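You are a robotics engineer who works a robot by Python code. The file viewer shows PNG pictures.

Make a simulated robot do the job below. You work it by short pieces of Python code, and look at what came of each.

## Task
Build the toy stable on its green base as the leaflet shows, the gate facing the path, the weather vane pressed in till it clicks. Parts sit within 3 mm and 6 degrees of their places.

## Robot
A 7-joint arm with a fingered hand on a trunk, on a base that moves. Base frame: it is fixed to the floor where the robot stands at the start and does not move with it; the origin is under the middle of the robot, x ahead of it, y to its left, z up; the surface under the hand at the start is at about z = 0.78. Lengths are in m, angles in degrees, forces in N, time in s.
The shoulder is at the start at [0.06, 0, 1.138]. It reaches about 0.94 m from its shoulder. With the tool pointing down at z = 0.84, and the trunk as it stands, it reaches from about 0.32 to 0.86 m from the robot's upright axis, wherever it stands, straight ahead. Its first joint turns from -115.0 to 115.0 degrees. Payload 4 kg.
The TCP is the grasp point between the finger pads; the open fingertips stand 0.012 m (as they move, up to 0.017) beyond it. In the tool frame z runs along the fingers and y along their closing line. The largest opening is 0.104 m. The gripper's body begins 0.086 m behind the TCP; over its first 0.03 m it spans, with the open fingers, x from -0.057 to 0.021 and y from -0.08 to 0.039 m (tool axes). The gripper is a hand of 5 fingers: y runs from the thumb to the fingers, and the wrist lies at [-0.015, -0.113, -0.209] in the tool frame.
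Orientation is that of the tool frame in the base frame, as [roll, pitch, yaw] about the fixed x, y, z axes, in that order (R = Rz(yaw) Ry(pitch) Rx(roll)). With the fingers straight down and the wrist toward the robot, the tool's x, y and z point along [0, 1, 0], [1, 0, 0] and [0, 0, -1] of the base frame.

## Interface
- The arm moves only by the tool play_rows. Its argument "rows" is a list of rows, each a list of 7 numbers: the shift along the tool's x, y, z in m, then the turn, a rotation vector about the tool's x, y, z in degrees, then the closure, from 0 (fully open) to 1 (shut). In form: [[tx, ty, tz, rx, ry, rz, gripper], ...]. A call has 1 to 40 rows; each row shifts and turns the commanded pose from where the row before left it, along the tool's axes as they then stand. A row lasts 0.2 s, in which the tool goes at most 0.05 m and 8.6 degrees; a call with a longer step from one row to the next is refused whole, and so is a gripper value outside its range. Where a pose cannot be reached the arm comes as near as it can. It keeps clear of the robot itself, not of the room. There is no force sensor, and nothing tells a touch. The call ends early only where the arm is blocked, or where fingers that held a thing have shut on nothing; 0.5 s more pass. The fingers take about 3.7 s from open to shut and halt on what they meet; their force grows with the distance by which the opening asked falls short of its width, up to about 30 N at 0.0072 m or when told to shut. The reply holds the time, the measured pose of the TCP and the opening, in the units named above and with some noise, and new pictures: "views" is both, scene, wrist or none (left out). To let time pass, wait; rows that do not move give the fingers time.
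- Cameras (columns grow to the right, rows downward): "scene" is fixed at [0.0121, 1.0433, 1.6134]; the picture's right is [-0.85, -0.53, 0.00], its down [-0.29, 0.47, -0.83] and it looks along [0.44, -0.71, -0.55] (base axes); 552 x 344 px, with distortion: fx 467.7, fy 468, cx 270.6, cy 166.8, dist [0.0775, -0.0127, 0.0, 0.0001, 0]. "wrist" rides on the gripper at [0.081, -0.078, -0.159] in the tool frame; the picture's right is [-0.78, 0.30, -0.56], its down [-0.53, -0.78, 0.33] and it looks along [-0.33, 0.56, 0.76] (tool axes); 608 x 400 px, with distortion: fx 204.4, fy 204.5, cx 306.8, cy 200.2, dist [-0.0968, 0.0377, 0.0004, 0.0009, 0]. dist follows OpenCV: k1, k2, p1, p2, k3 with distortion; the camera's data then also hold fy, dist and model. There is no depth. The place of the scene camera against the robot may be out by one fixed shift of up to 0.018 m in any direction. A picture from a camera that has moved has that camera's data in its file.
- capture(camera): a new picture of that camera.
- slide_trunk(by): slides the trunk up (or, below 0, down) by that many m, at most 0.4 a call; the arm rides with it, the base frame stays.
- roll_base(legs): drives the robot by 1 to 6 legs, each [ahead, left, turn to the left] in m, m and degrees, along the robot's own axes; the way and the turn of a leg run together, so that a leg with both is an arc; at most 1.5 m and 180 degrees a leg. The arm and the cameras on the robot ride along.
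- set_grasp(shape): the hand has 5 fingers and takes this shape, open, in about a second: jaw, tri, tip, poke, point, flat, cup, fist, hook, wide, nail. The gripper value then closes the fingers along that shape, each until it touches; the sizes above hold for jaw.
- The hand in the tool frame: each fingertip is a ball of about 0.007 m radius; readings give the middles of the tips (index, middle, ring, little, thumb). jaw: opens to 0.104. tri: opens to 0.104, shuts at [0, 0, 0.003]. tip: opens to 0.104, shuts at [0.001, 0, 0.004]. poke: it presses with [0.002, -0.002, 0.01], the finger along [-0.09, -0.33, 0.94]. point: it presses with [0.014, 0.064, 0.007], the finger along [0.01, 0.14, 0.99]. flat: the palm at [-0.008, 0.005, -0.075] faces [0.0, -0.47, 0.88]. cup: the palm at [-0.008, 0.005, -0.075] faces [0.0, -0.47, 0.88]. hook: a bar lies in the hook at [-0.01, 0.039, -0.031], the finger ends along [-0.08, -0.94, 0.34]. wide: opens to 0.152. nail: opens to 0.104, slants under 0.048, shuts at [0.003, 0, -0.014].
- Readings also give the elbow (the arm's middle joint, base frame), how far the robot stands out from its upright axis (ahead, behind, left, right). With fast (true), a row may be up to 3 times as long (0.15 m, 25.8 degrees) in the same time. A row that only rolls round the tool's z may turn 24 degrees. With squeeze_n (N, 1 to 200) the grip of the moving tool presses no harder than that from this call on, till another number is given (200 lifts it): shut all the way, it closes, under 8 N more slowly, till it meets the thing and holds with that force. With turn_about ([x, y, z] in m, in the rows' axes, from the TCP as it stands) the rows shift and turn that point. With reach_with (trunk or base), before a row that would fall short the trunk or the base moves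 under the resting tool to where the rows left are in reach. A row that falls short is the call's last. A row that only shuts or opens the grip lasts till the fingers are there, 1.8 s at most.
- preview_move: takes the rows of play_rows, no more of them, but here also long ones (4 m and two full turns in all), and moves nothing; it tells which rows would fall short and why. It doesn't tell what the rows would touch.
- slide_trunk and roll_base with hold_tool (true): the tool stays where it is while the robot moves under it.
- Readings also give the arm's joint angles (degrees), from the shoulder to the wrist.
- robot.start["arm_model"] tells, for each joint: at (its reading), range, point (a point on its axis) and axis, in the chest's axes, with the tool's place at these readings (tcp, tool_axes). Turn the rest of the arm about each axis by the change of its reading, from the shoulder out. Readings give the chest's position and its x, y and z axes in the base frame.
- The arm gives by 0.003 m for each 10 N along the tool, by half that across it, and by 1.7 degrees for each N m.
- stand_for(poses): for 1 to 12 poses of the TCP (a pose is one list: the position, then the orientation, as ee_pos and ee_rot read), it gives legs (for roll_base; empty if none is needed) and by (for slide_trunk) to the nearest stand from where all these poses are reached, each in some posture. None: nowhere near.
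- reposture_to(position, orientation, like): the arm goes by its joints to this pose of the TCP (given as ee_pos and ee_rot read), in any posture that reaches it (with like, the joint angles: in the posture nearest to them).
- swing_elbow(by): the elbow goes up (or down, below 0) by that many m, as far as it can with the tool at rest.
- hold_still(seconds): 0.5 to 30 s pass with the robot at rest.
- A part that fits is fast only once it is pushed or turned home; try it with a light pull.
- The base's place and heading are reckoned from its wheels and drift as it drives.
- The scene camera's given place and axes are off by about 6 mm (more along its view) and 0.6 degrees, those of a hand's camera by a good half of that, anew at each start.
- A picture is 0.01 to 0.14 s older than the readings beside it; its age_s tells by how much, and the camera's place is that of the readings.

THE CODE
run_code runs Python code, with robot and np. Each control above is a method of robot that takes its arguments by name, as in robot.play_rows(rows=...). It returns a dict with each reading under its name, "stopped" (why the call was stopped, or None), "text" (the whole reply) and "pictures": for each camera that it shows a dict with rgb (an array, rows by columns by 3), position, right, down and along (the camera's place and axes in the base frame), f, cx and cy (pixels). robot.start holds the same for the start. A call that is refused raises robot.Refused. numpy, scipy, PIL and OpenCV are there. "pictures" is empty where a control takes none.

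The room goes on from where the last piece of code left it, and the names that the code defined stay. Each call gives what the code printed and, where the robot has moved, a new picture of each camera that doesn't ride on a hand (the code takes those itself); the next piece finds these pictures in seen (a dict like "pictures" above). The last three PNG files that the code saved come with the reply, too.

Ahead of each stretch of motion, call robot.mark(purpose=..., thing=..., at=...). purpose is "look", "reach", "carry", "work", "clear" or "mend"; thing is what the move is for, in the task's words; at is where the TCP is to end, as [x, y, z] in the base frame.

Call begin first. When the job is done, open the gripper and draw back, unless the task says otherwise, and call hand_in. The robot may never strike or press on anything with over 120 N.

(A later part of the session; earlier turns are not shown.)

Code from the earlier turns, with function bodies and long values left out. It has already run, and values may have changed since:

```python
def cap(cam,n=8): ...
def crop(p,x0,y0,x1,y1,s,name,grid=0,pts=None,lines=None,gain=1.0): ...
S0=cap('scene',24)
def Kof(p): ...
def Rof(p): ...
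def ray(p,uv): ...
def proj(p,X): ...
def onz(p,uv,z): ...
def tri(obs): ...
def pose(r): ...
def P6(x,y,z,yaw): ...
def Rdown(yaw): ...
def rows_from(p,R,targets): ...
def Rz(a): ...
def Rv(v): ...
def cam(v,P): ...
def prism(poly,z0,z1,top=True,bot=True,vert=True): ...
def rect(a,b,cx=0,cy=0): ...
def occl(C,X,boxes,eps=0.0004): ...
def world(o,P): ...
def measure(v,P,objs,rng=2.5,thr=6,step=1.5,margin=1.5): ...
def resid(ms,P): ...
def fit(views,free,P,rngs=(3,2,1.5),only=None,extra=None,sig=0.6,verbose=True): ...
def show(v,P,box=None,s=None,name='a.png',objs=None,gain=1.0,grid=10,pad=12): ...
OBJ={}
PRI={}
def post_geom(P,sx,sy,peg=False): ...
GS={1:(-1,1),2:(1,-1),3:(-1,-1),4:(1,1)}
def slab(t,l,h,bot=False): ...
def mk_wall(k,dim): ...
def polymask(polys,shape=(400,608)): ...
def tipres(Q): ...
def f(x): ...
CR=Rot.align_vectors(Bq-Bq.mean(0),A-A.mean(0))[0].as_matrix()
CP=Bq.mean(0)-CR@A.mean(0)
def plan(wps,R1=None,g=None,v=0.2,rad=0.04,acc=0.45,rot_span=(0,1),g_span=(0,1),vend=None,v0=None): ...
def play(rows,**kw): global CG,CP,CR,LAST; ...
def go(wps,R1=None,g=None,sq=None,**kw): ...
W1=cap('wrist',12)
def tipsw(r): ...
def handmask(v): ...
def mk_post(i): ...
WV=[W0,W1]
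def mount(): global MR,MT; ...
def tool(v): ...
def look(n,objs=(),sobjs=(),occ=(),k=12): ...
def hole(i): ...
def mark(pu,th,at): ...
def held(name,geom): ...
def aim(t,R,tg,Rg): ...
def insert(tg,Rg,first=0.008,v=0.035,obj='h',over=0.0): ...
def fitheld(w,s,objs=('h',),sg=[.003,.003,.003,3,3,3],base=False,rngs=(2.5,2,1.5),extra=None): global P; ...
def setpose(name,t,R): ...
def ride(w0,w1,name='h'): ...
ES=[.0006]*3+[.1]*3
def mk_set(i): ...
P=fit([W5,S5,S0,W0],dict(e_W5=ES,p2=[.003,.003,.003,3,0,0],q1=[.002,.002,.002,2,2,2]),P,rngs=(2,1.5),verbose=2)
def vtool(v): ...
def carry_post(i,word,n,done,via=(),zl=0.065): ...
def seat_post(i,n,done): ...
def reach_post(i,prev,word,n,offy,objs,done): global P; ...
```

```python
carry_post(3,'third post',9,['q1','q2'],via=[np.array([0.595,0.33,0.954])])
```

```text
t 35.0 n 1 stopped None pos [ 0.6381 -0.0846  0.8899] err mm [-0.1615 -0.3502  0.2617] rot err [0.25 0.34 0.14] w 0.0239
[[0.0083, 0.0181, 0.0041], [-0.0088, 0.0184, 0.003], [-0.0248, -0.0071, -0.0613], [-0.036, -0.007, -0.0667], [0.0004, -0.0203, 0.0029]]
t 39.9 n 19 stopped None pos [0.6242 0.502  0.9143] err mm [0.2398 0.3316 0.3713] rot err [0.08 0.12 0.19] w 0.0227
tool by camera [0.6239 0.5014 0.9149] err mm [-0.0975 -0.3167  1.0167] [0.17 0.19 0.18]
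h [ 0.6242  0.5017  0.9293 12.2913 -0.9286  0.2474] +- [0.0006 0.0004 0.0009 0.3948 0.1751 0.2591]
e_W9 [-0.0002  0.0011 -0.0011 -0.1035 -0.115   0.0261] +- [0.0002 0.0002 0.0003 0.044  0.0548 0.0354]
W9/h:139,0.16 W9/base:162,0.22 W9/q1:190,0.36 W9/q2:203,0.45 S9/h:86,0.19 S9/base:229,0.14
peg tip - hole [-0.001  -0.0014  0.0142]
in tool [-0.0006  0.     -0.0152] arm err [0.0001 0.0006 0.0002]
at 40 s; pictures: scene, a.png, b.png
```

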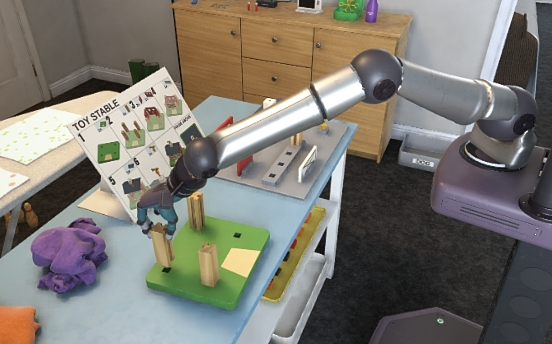

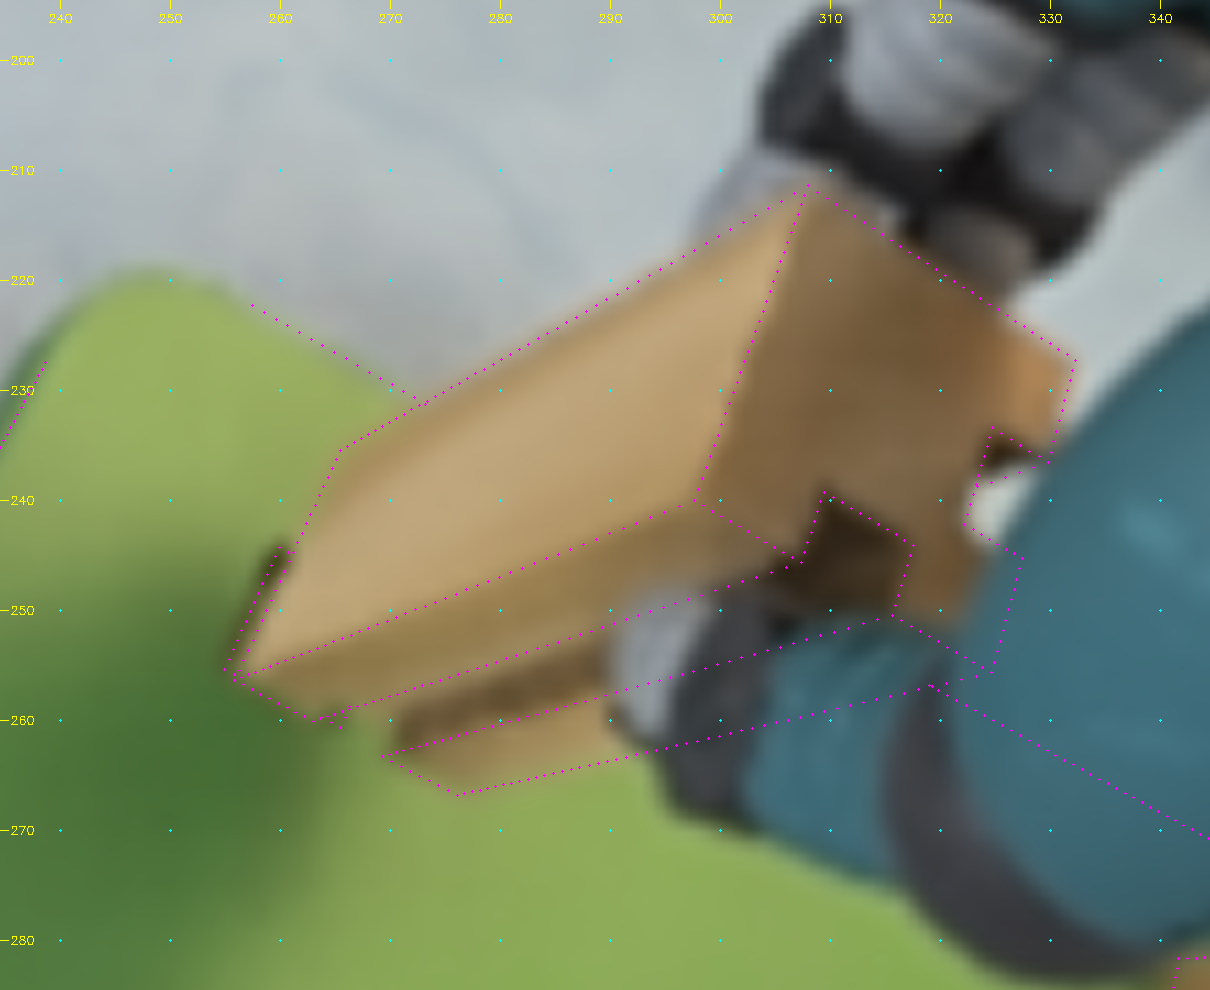

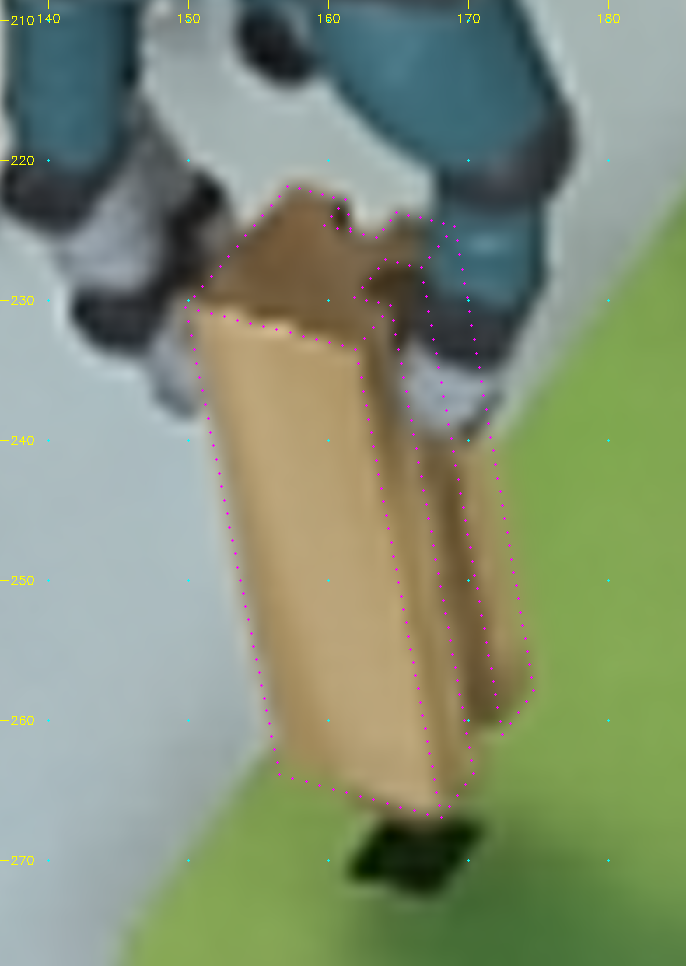

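```python
for i in (1,2): mk_set(i)
QS=[.0005,.0005,0,1.5,0.1,0.1]
P=fit([W9,S9,S8],dict(e_W9=ES,h=[.003,.003,.003,3,3,3],q1=QS,q2=QS),P,rngs=(2,1.5,1.5),verbose=2)
t,R,_,_=OBJ['h'](P); print('peg tip - hole',t+R@[0,0,-0.112]-hole(3))
d=seat_post(3,10,['q1','q2'])
```

```text
e_W9 [-0.0002  0.0006 -0.0009 -0.0322 -0.1089  0.0377] +- [0.0003 0.0003 0.0003 0.0489 0.0592 0.0512]
h [ 0.6245  0.5012  0.9291 12.3268 -0.8157  0.2743] +- [0.0006 0.0004 0.0009 0.3871 0.1776 0.2536]
q1 [ 0.6615  0.3456  0.9031 13.9433  0.0007  0.0044] +- [0.0002 0.0003 0.4735 0.095  0.0907]
q2 [ 0.5176  0.4756  0.9031 12.2414  0.0937  0.0213] +- [0.0001 0.0002 0.2612 0.0789 0.0761]
W9/h:138,0.14 W9/base:162,0.22 W9/q1:185,0.28 W9/q2:245,0.27 S9/h:86,0.18 S9/base:229,0.14 S8/q1:147,0.15 S8/q2:97,0.22 S8/base:253,0.12
peg tip - hole [-0.0008 -0.0017  0.0139]
t 42.0 n 6 stopped None pos [0.6247 0.5013 0.8883] err mm [ 0.372  -0.6516  0.5807] rot err [ 0.2   0.29 -0.25] w 0.023
tool by camera [0.6257 0.5032 0.8886] err mm [1.4187 1.2165 0.8687] [ 0.12  0.24 -0.16]
expected [ 0.6264  0.5031  0.9027 12.929  -0.0547  0.0363]
h [ 0.6248  0.5005  0.904  14.3362  0.3646  0.2525] +- [0.0006 0.0004 0.0009 0.4164 0.1735 0.2413]
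e_W10 [-0.0009 -0.0013 -0.0008 -0.0722  0.0018 -0.0442] +- [0.0002 0.0001 0.0002 0.0378 0.05   0.0323]
W10/h:147,0.15 W10/base:146,0.24 W10/q1:181,0.32 W10/q2:263,0.27 S10/h:85,0.16 S10/base:204,0.14
off mm [ 0.023  -0.8102  0.8388] [[0.0079, 0.0183, 0.005], [-0.0087, 0.0187, 0.0037], [-0.0249, -0.0037, -0.0667], [-0.0367, -0.0054, -0.0708], [-0.001, -0.0203, 0.0029]]
at 42 s; pictures: scene, a.png, b.png
```

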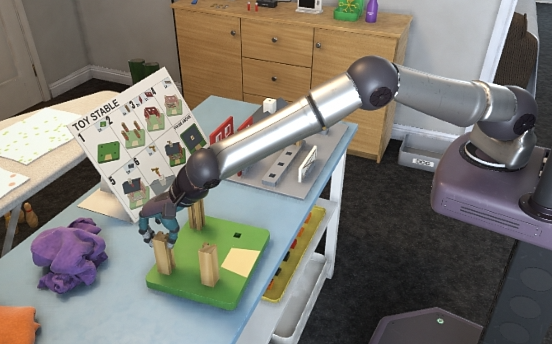

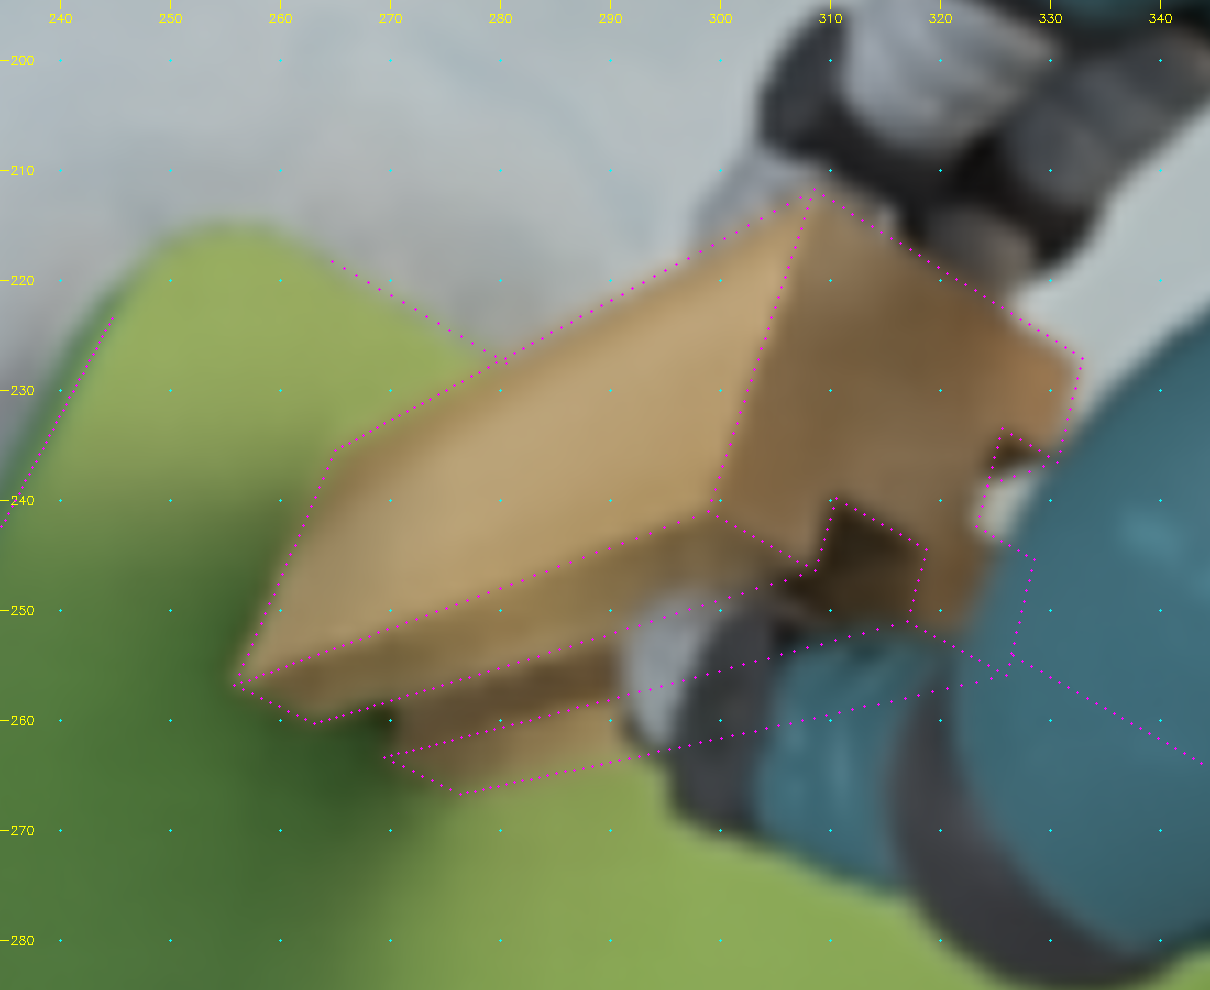

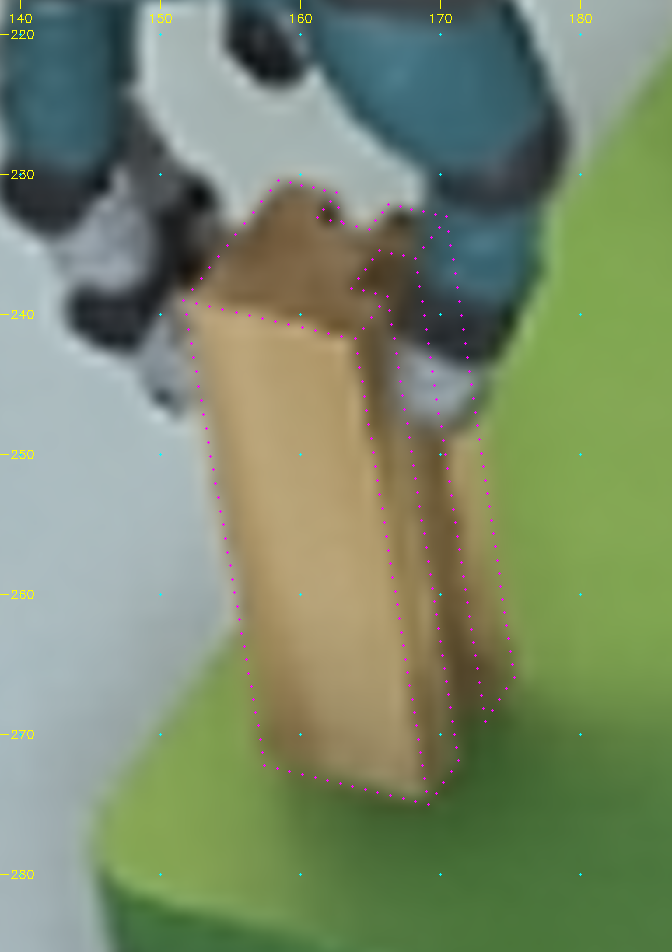

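```python
d=reach_post(4,'third post','fourth post',11,-0.0015,['p4'],['q1','q2','q3'])
crop(W11,0,0,608,400,2.5,'c.png');
```

```text
t 43.7 n 1 stopped None pos [0.6264 0.5012 0.8871] err mm [ 2.072  -0.7516 -0.6193] rot err [ 0.08  0.37 -0.24] w 0.0481
t 49.1 n 21 stopped None pos [ 0.6474 -0.1537  0.8893] err mm [ 0.16   -1.2159 -0.169 ] rot err [0.2  0.03 0.04] w 0.0481
tool by camera [ 0.6473 -0.1532  0.8902] err mm [ 0.0764 -0.6751  0.7105] [0.15 0.01 0.02]
e_W11 [ 0.0008  0.0001 -0.001  -0.022   0.01    0.0657] +- [0.0001 0.0002 0.0001 0.0361 0.0356 0.0255]
p4 [ 0.6485 -0.1525  0.9055  9.4562  0.      0.    ] +- [0.0004 0.0003 0.0007 0.3585]
q1 [ 0.6615  0.3454  0.9034 14.0704 -0.1453 -0.4366] +- [0.0011 0.0012 0.0012 0.9218 0.8804 0.8456]
q2 [ 0.518   0.4759  0.9028 13.9775 -0.7583 -0.1264] +- [0.001  0.0011 0.0014 0.9006 1.2455 1.1564]
q3 [ 0.6242  0.5008  0.9034 13.5375 -0.2451 -0.5233] +- [0.0011 0.001  0.0013 0.8438 0.4515 0.5254]
W11/p4:161,0.13 W11/w1:245,0.19 W11/w2:160,0.13 W11/w3:170,0.13 W11/g:142,0.19 W11/tray:154,0.23 S11/q1:146,0.13 S11/q2:83,0.17 S11/q3:130,0.13 S11/base:224,0.12
in tool [ 0.0006  0.0004 -0.0163] arm err [ 0.0009 -0.0006 -0.0003]
at 49 s; pictures: scene, a.png, b.png, c.png
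```

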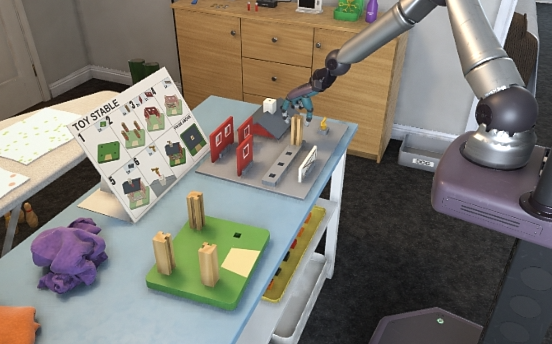

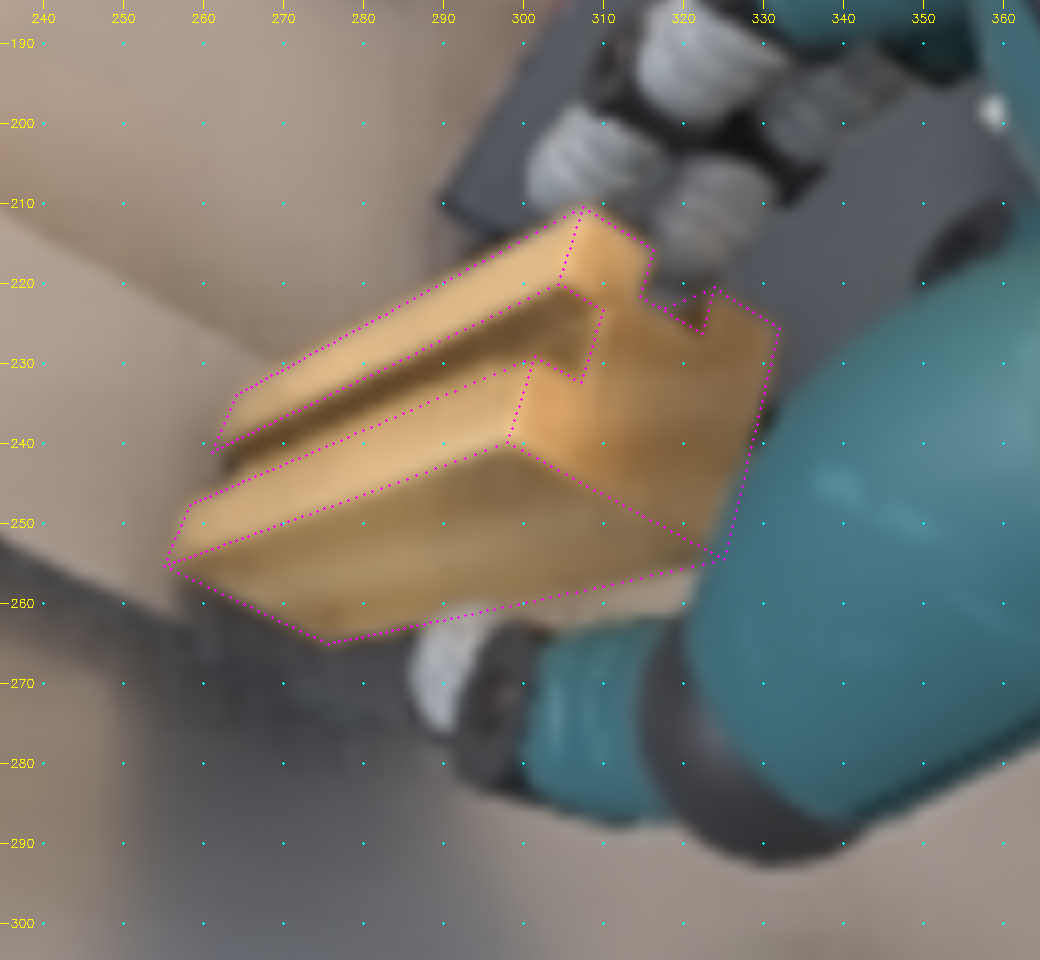

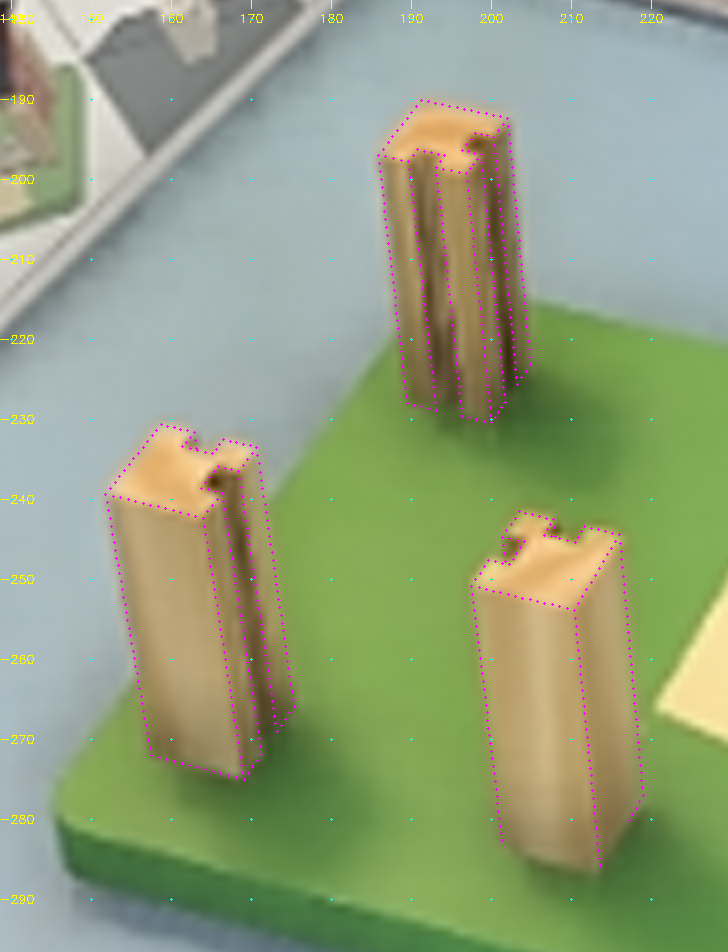

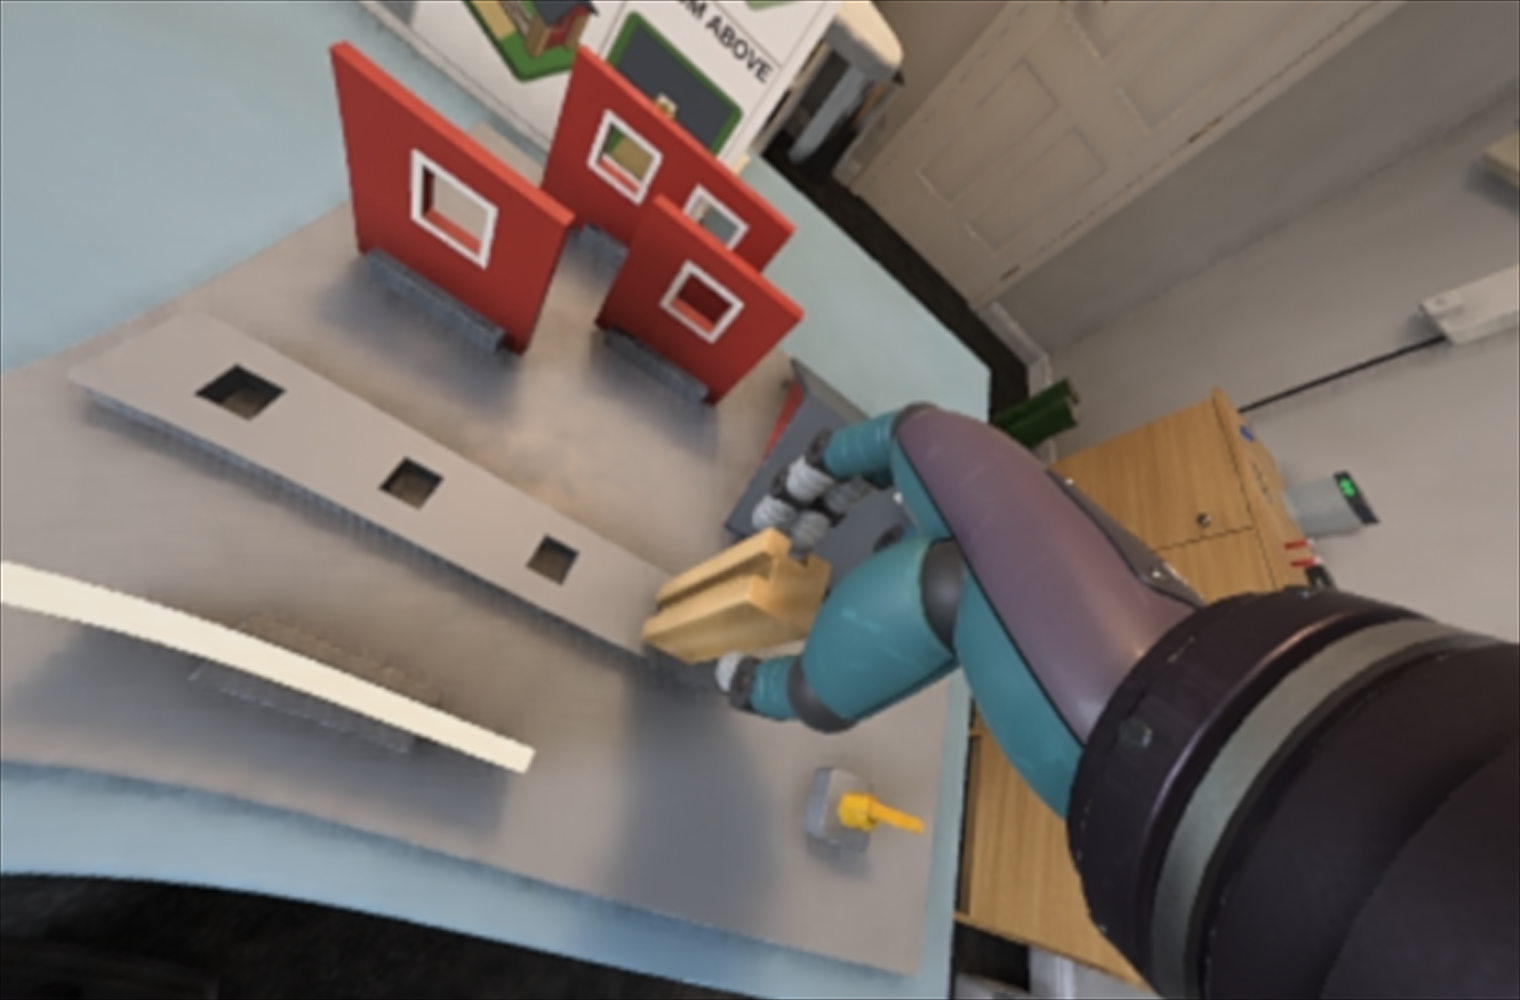

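```python
for i in (1,2,3): mk_set(i)
P['q1'][3]=13.9;P['q2'][3]=12.8;P['q3'][3]=13.9
carry_post(4,'fourth post',12,['q1','q2','q3'])
P=fit([W12,S12,S11],dict(e_W12=ES,h=[.003,.003,.003,3,3,3],q1=QS,q2=QS,q3=QS),P,rngs=(2,1.5,1.5),verbose=2)
t,R,_,_=OBJ['h'](P); print('peg tip - hole',t+R@[0,0,-0.112]-hole(4))
show(W12,P,(0,0,420,400),name='c.png',grid=0,s=3);
```

```text
t 51.1 n 1 stopped None pos [ 0.6474 -0.1535  0.889 ] err mm [ 0.16   -1.0159 -0.469 ] rot err [0.2  0.03 0.04] w 0.0248
[[0.0094, 0.0176, 0.0036], [-0.0086, 0.0187, 0.0024], [-0.0251, -0.0067, -0.0615], [-0.0367, -0.0081, -0.0678], [0.0007, -0.0215, 0.0028]]
t 55.7 n 17 stopped None pos [0.5538 0.3199 0.9123] err mm [ 0.9365  0.6524 -0.8237] rot err [0.28 0.16 0.03] w 0.0247
tool by camera [0.5548 0.3198 0.9129] err mm [ 1.914   0.5592 -0.2103] [0.22 0.16 0.13]
h [ 0.553   0.3194  0.9283 14.2634 -0.3722  0.3936] +- [0.0004 0.0003 0.0007 0.3879 0.1827 0.1957]
e_W12 [-0.0015  0.0003 -0.0001 -0.1385  0.077  -0.1355] +- [0.0002 0.0002 0.0001 0.0383 0.0375 0.026 ]
W12/h:135,0.10 W12/base:298,0.15 W12/q1:217,0.22 W12/q2:302,0.25 W12/q3:319,0.23 S12/h:88,0.13 S12/base:216,0.13
peg tip - hole [-0.0022 -0.0016  0.0132]
in tool [-0.      0.0001 -0.0155] arm err [ 0.      0.0002 -0.0003]
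e_W12 [-0.0015 -0.     -0.0005 -0.0822  0.0645 -0.1092] +- [0.0002 0.0003 0.0002 0.0499 0.0499 0.0418]
h [ 0.553   0.3194  0.9281 14.2685 -0.3407  0.3547] +- [0.0004 0.0003 0.0007 0.389  0.1866 0.1981]
q1 [ 0.6615  0.3457  0.9031 13.6052  0.0717 -0.025 ] +- [0.0002 0.0002 0.4185 0.0847 0.0945]
q2 [ 0.5176  0.4757  0.9031 12.0685  0.0349  0.0752] +- [0.0001 0.0001 0.2235 0.0793 0.0687]
q3 [ 0.6246  0.5009  0.9031 13.4429  0.0357  0.0192] +- [0.0002 0.0001 0.3068 0.0786 0.0857]
W12/h:135,0.10 W12/base:291,0.15 W12/q1:219,0.17 W12/q2:300,0.23 W12/q3:319,0.20 S12/h:88,0.14 S12/base:214,0.13 S11/q1:147,0.15 S11/q2:97,0.23 S11/q3:131,0.14 S11/base:224,0.12
peg tip - hole [-0.0022 -0.0016  0.013 ]
at 56 s; pictures: scene, a.png, b.png, c.png
```

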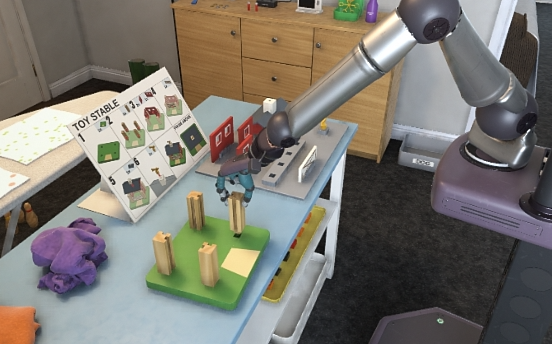

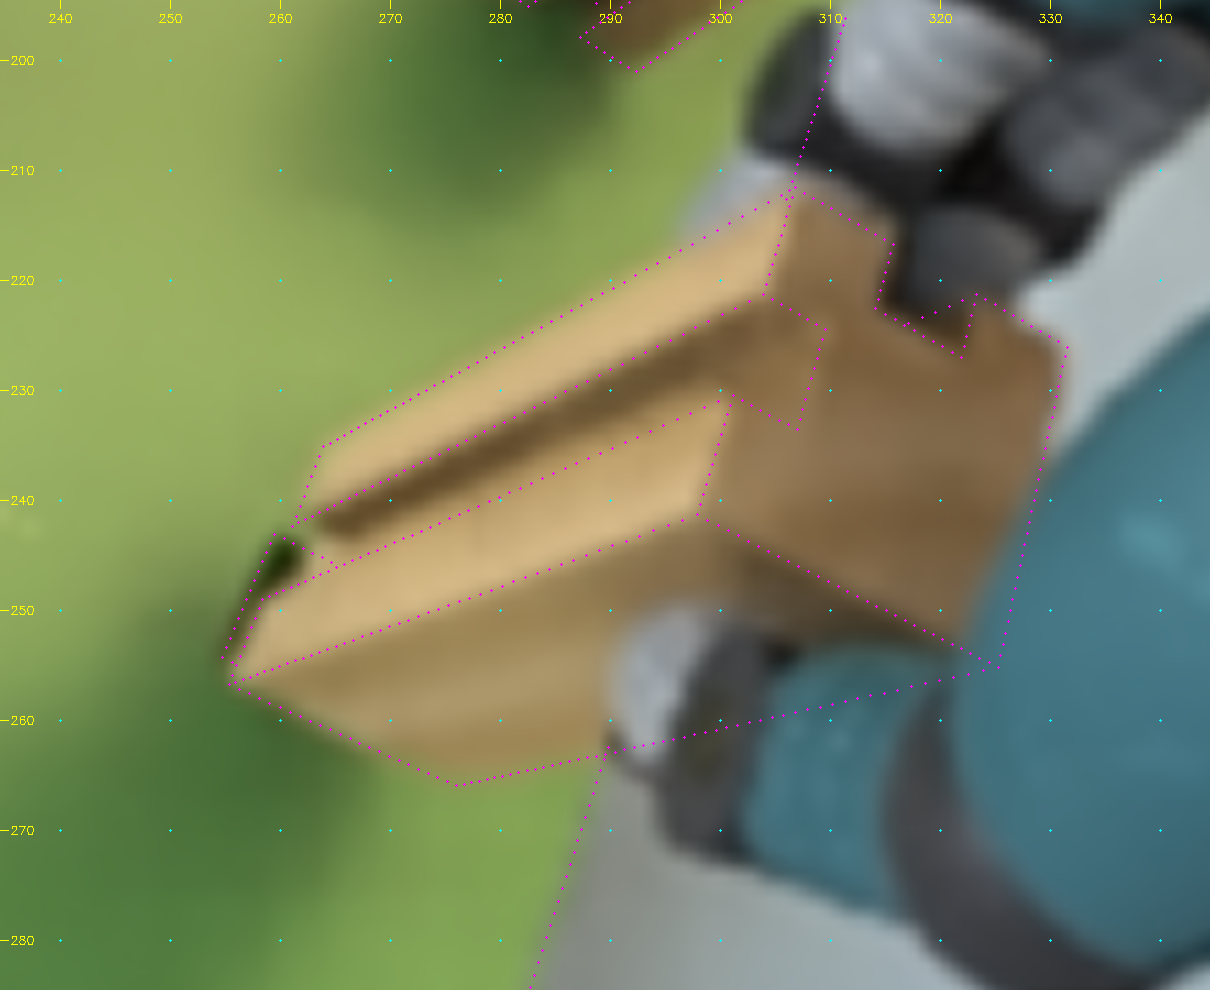

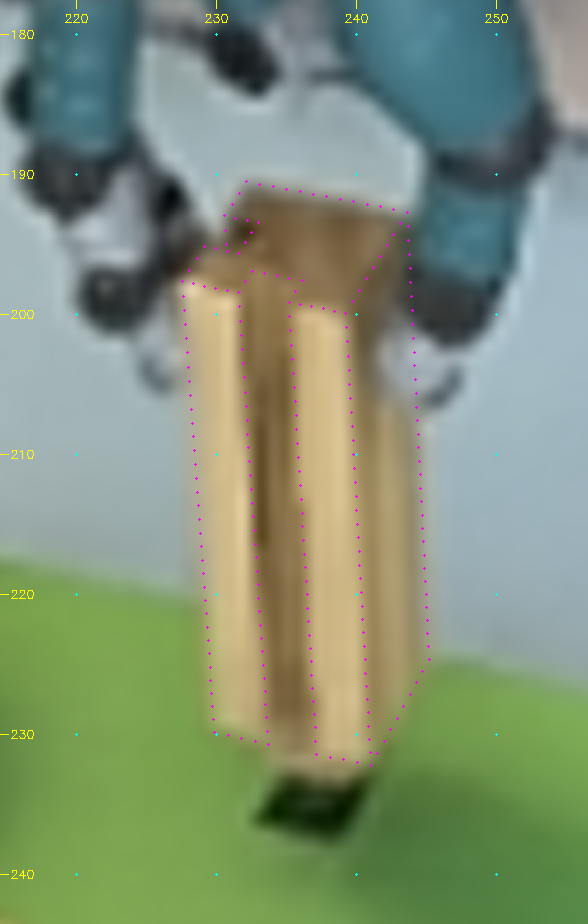

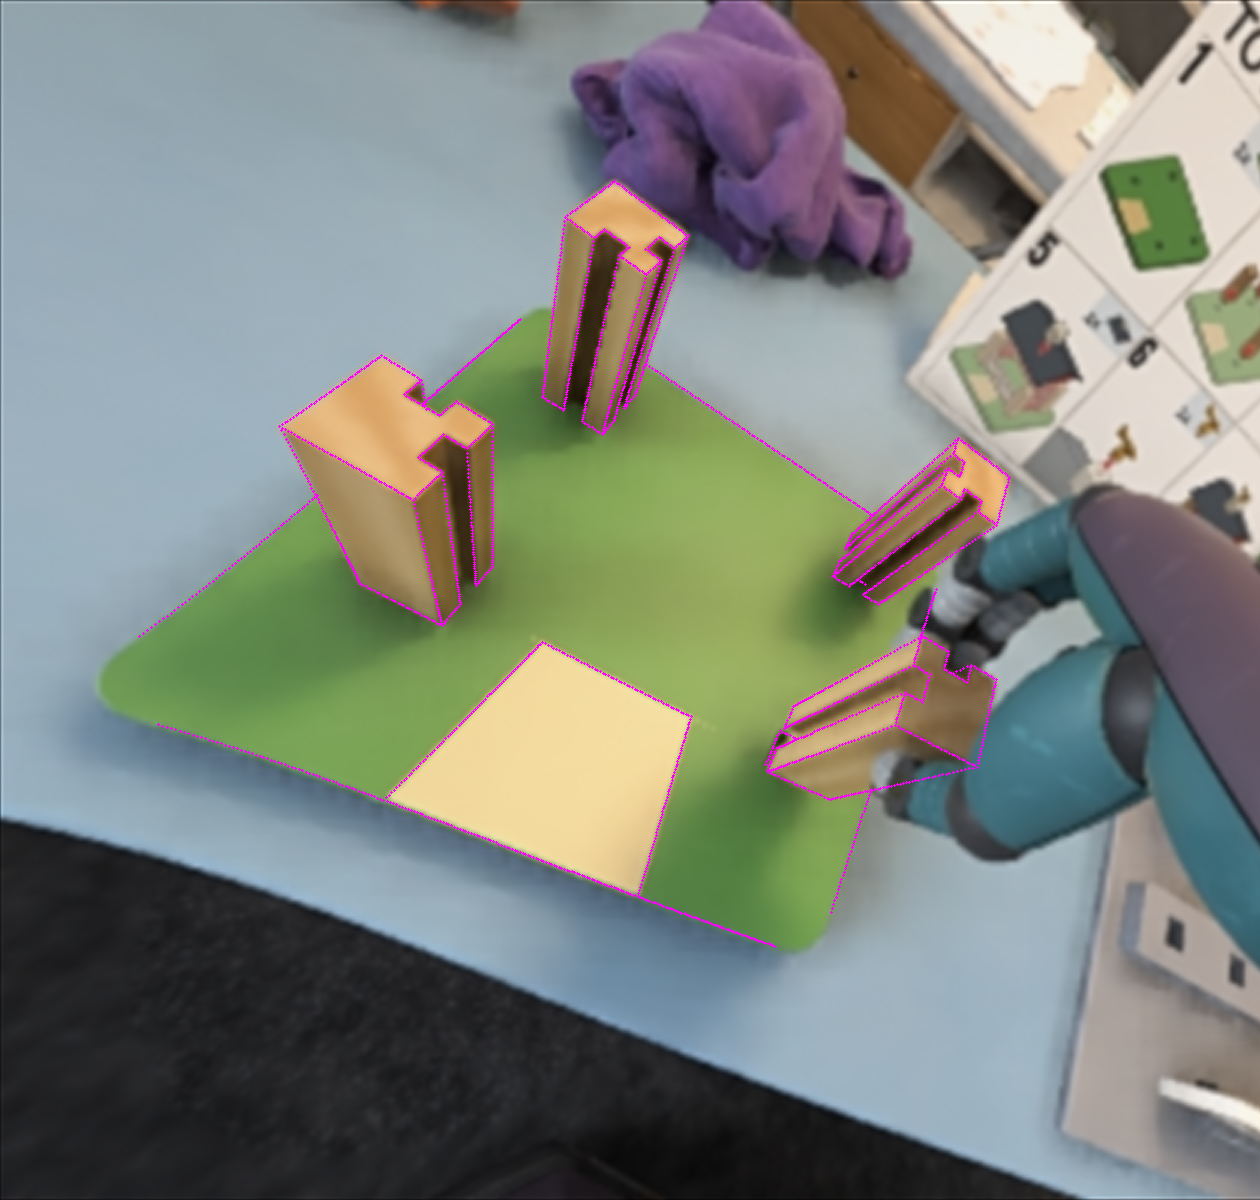

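```python
d=seat_post(4,13,['q1','q2','q3'])
crop(W11,120,5,330,175,6,'c.png',10);
```

```text
t 57.3 n 6 stopped None pos [0.5544 0.3208 0.8877] err mm [-0.0238  0.5125 -0.128 ] rot err [ 0.19  0.25 -0.06] w 0.0238
tool by camera [0.556  0.3211 0.8882] err mm [1.5285 0.7903 0.3831] [0.18 0.23 0.06]
expected [ 0.5542  0.3206  0.9035 13.1968 -0.0471  0.0668]
h [ 0.5544  0.3199  0.9033 14.5092  0.178   0.0605] +- [0.0004 0.0003 0.0007 0.4239 0.195  0.2004]
e_W13 [-0.0013 -0.0003 -0.0006 -0.0468 -0.0172 -0.064 ] +- [0.0001 0.0002 0.0001 0.0347 0.0311 0.0217]
W13/h:141,0.13 W13/base:298,0.16 W13/q1:249,0.17 W13/q2:359,0.23 W13/q3:382,0.22 S13/h:89,0.14 S13/base:203,0.13
off mm [-0.0497 -0.46    0.158 ] [[0.0092, 0.0176, 0.0039], [-0.0092, 0.0178, 0.0029], [-0.0251, -0.0044, -0.0663], [-0.0368, -0.0056, -0.0701], [-0.0014, -0.0224, 0.0027]]
at 57 s; pictures: scene, a.png, b.png, c.png
```

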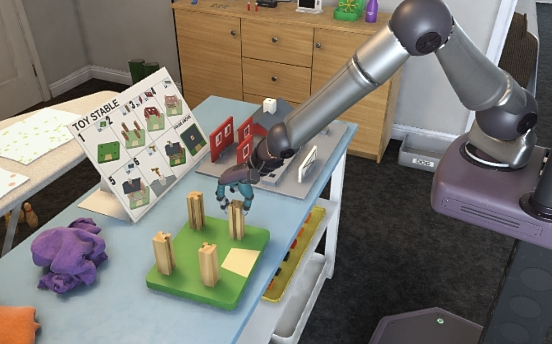

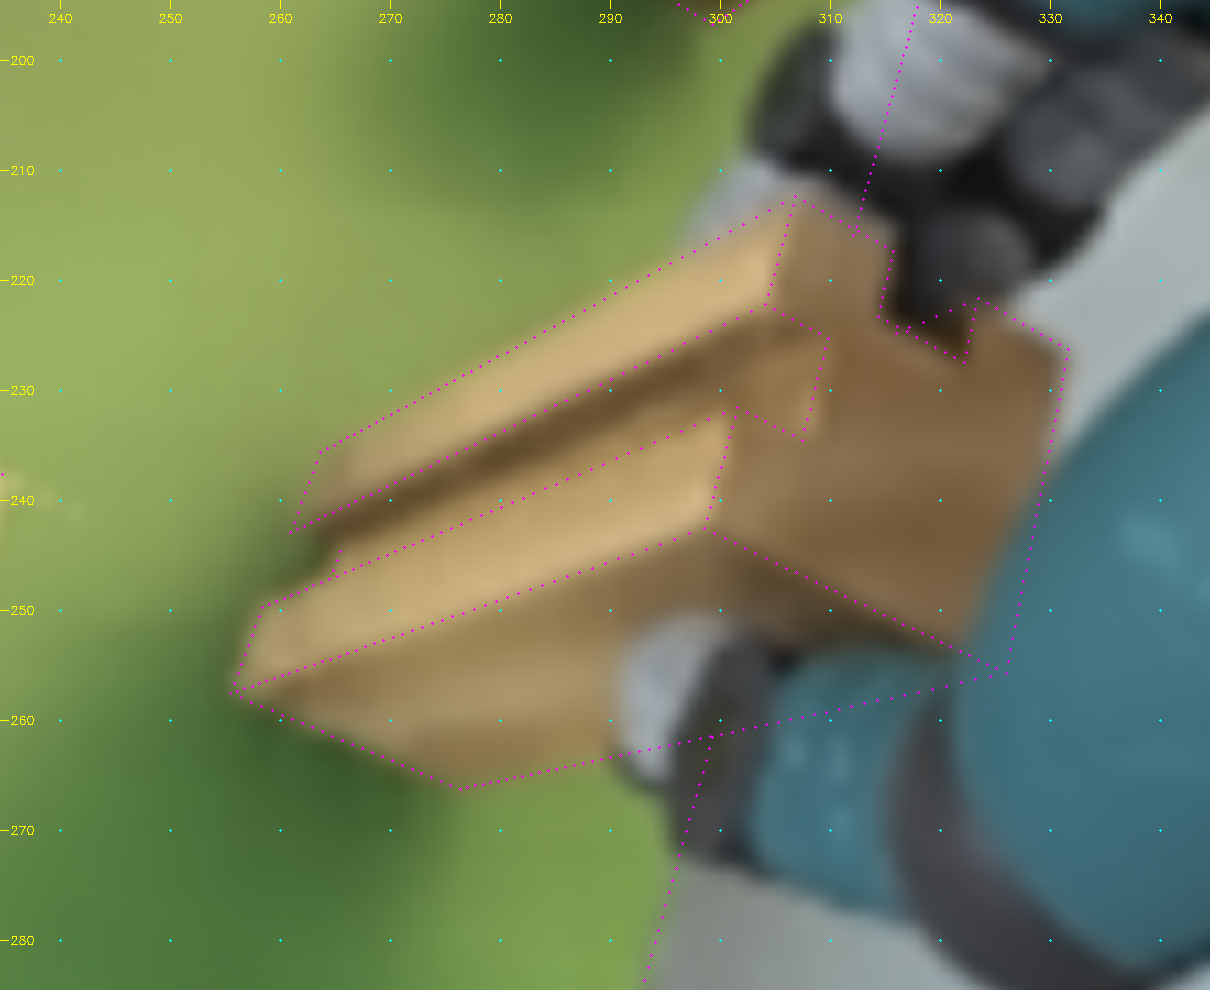

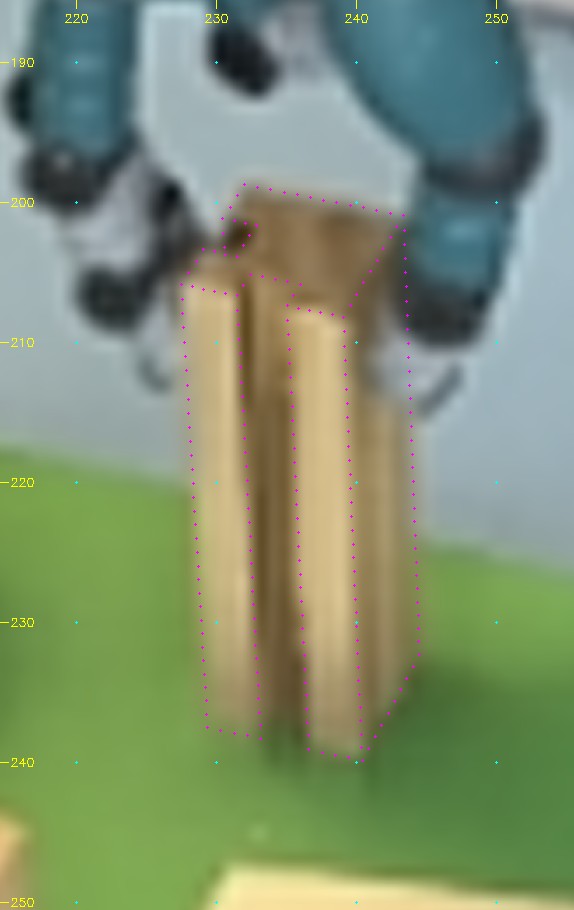

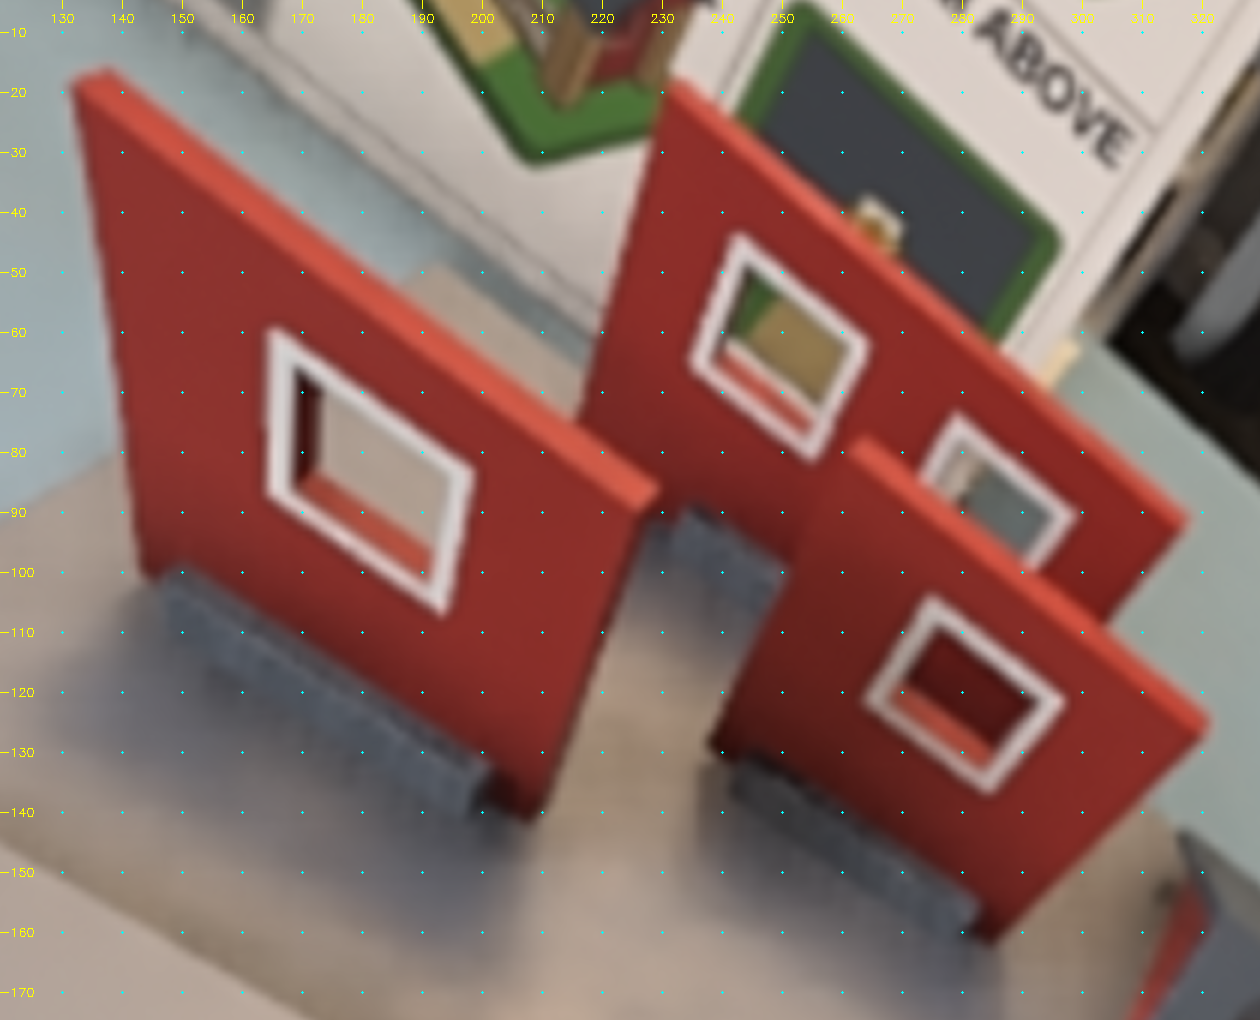

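```python
def onplane(c,uv,t,R,ax,val):
    d=ray(c,uv)@R; o=R.T@(c['position']-t); s=(val-o[ax])/d[:,ax]; return o+d*s[:,None]
c=cam(W11,P)
t,R,_,_=OBJ['w1'](P); print(onplane(c,[(164.5,58.5),(199,83),(194,107.5),(163.7,87)],t,R,0,-0.0045))
t,R,_,_=OBJ['w3'](P); print(onplane(c,[(242,43),(265,61.5),(255.3,82),(234,65.5),(278.7,73),(299.3,90.5)],t,R,0,-0.0045))
print(onz(cam(S0,P),[(134.5,223),(200,158)],0.783))
print(tri([(cam(S0,P),(164,66)),(cam(W1,P),(441,60))]))
```

```text
[[-0.0045  0.0178 -0.0146]
 [-0.0045 -0.0188 -0.014 ]
 [-0.0045 -0.0185 -0.0514]
 [-0.0045  0.0185 -0.0517]]
[[-0.0045  0.0483 -0.0147]
 [-0.0045  0.0117 -0.014 ]
 [-0.0045  0.0115 -0.0512]
 [-0.0045  0.0485 -0.0515]
 [-0.0045 -0.0116 -0.0141]
 [-0.0045 -0.0487 -0.0145]]
[[0.8264 0.4068 0.783 ]
 [0.884  0.0632 0.783 ]]
(array([1.0392, 0.0143, 1.0454]), [array([-0. ,  0.2]), array([ 0.3, -0.1])])
at 57 s; pictures: none, as the robot has not moved
```

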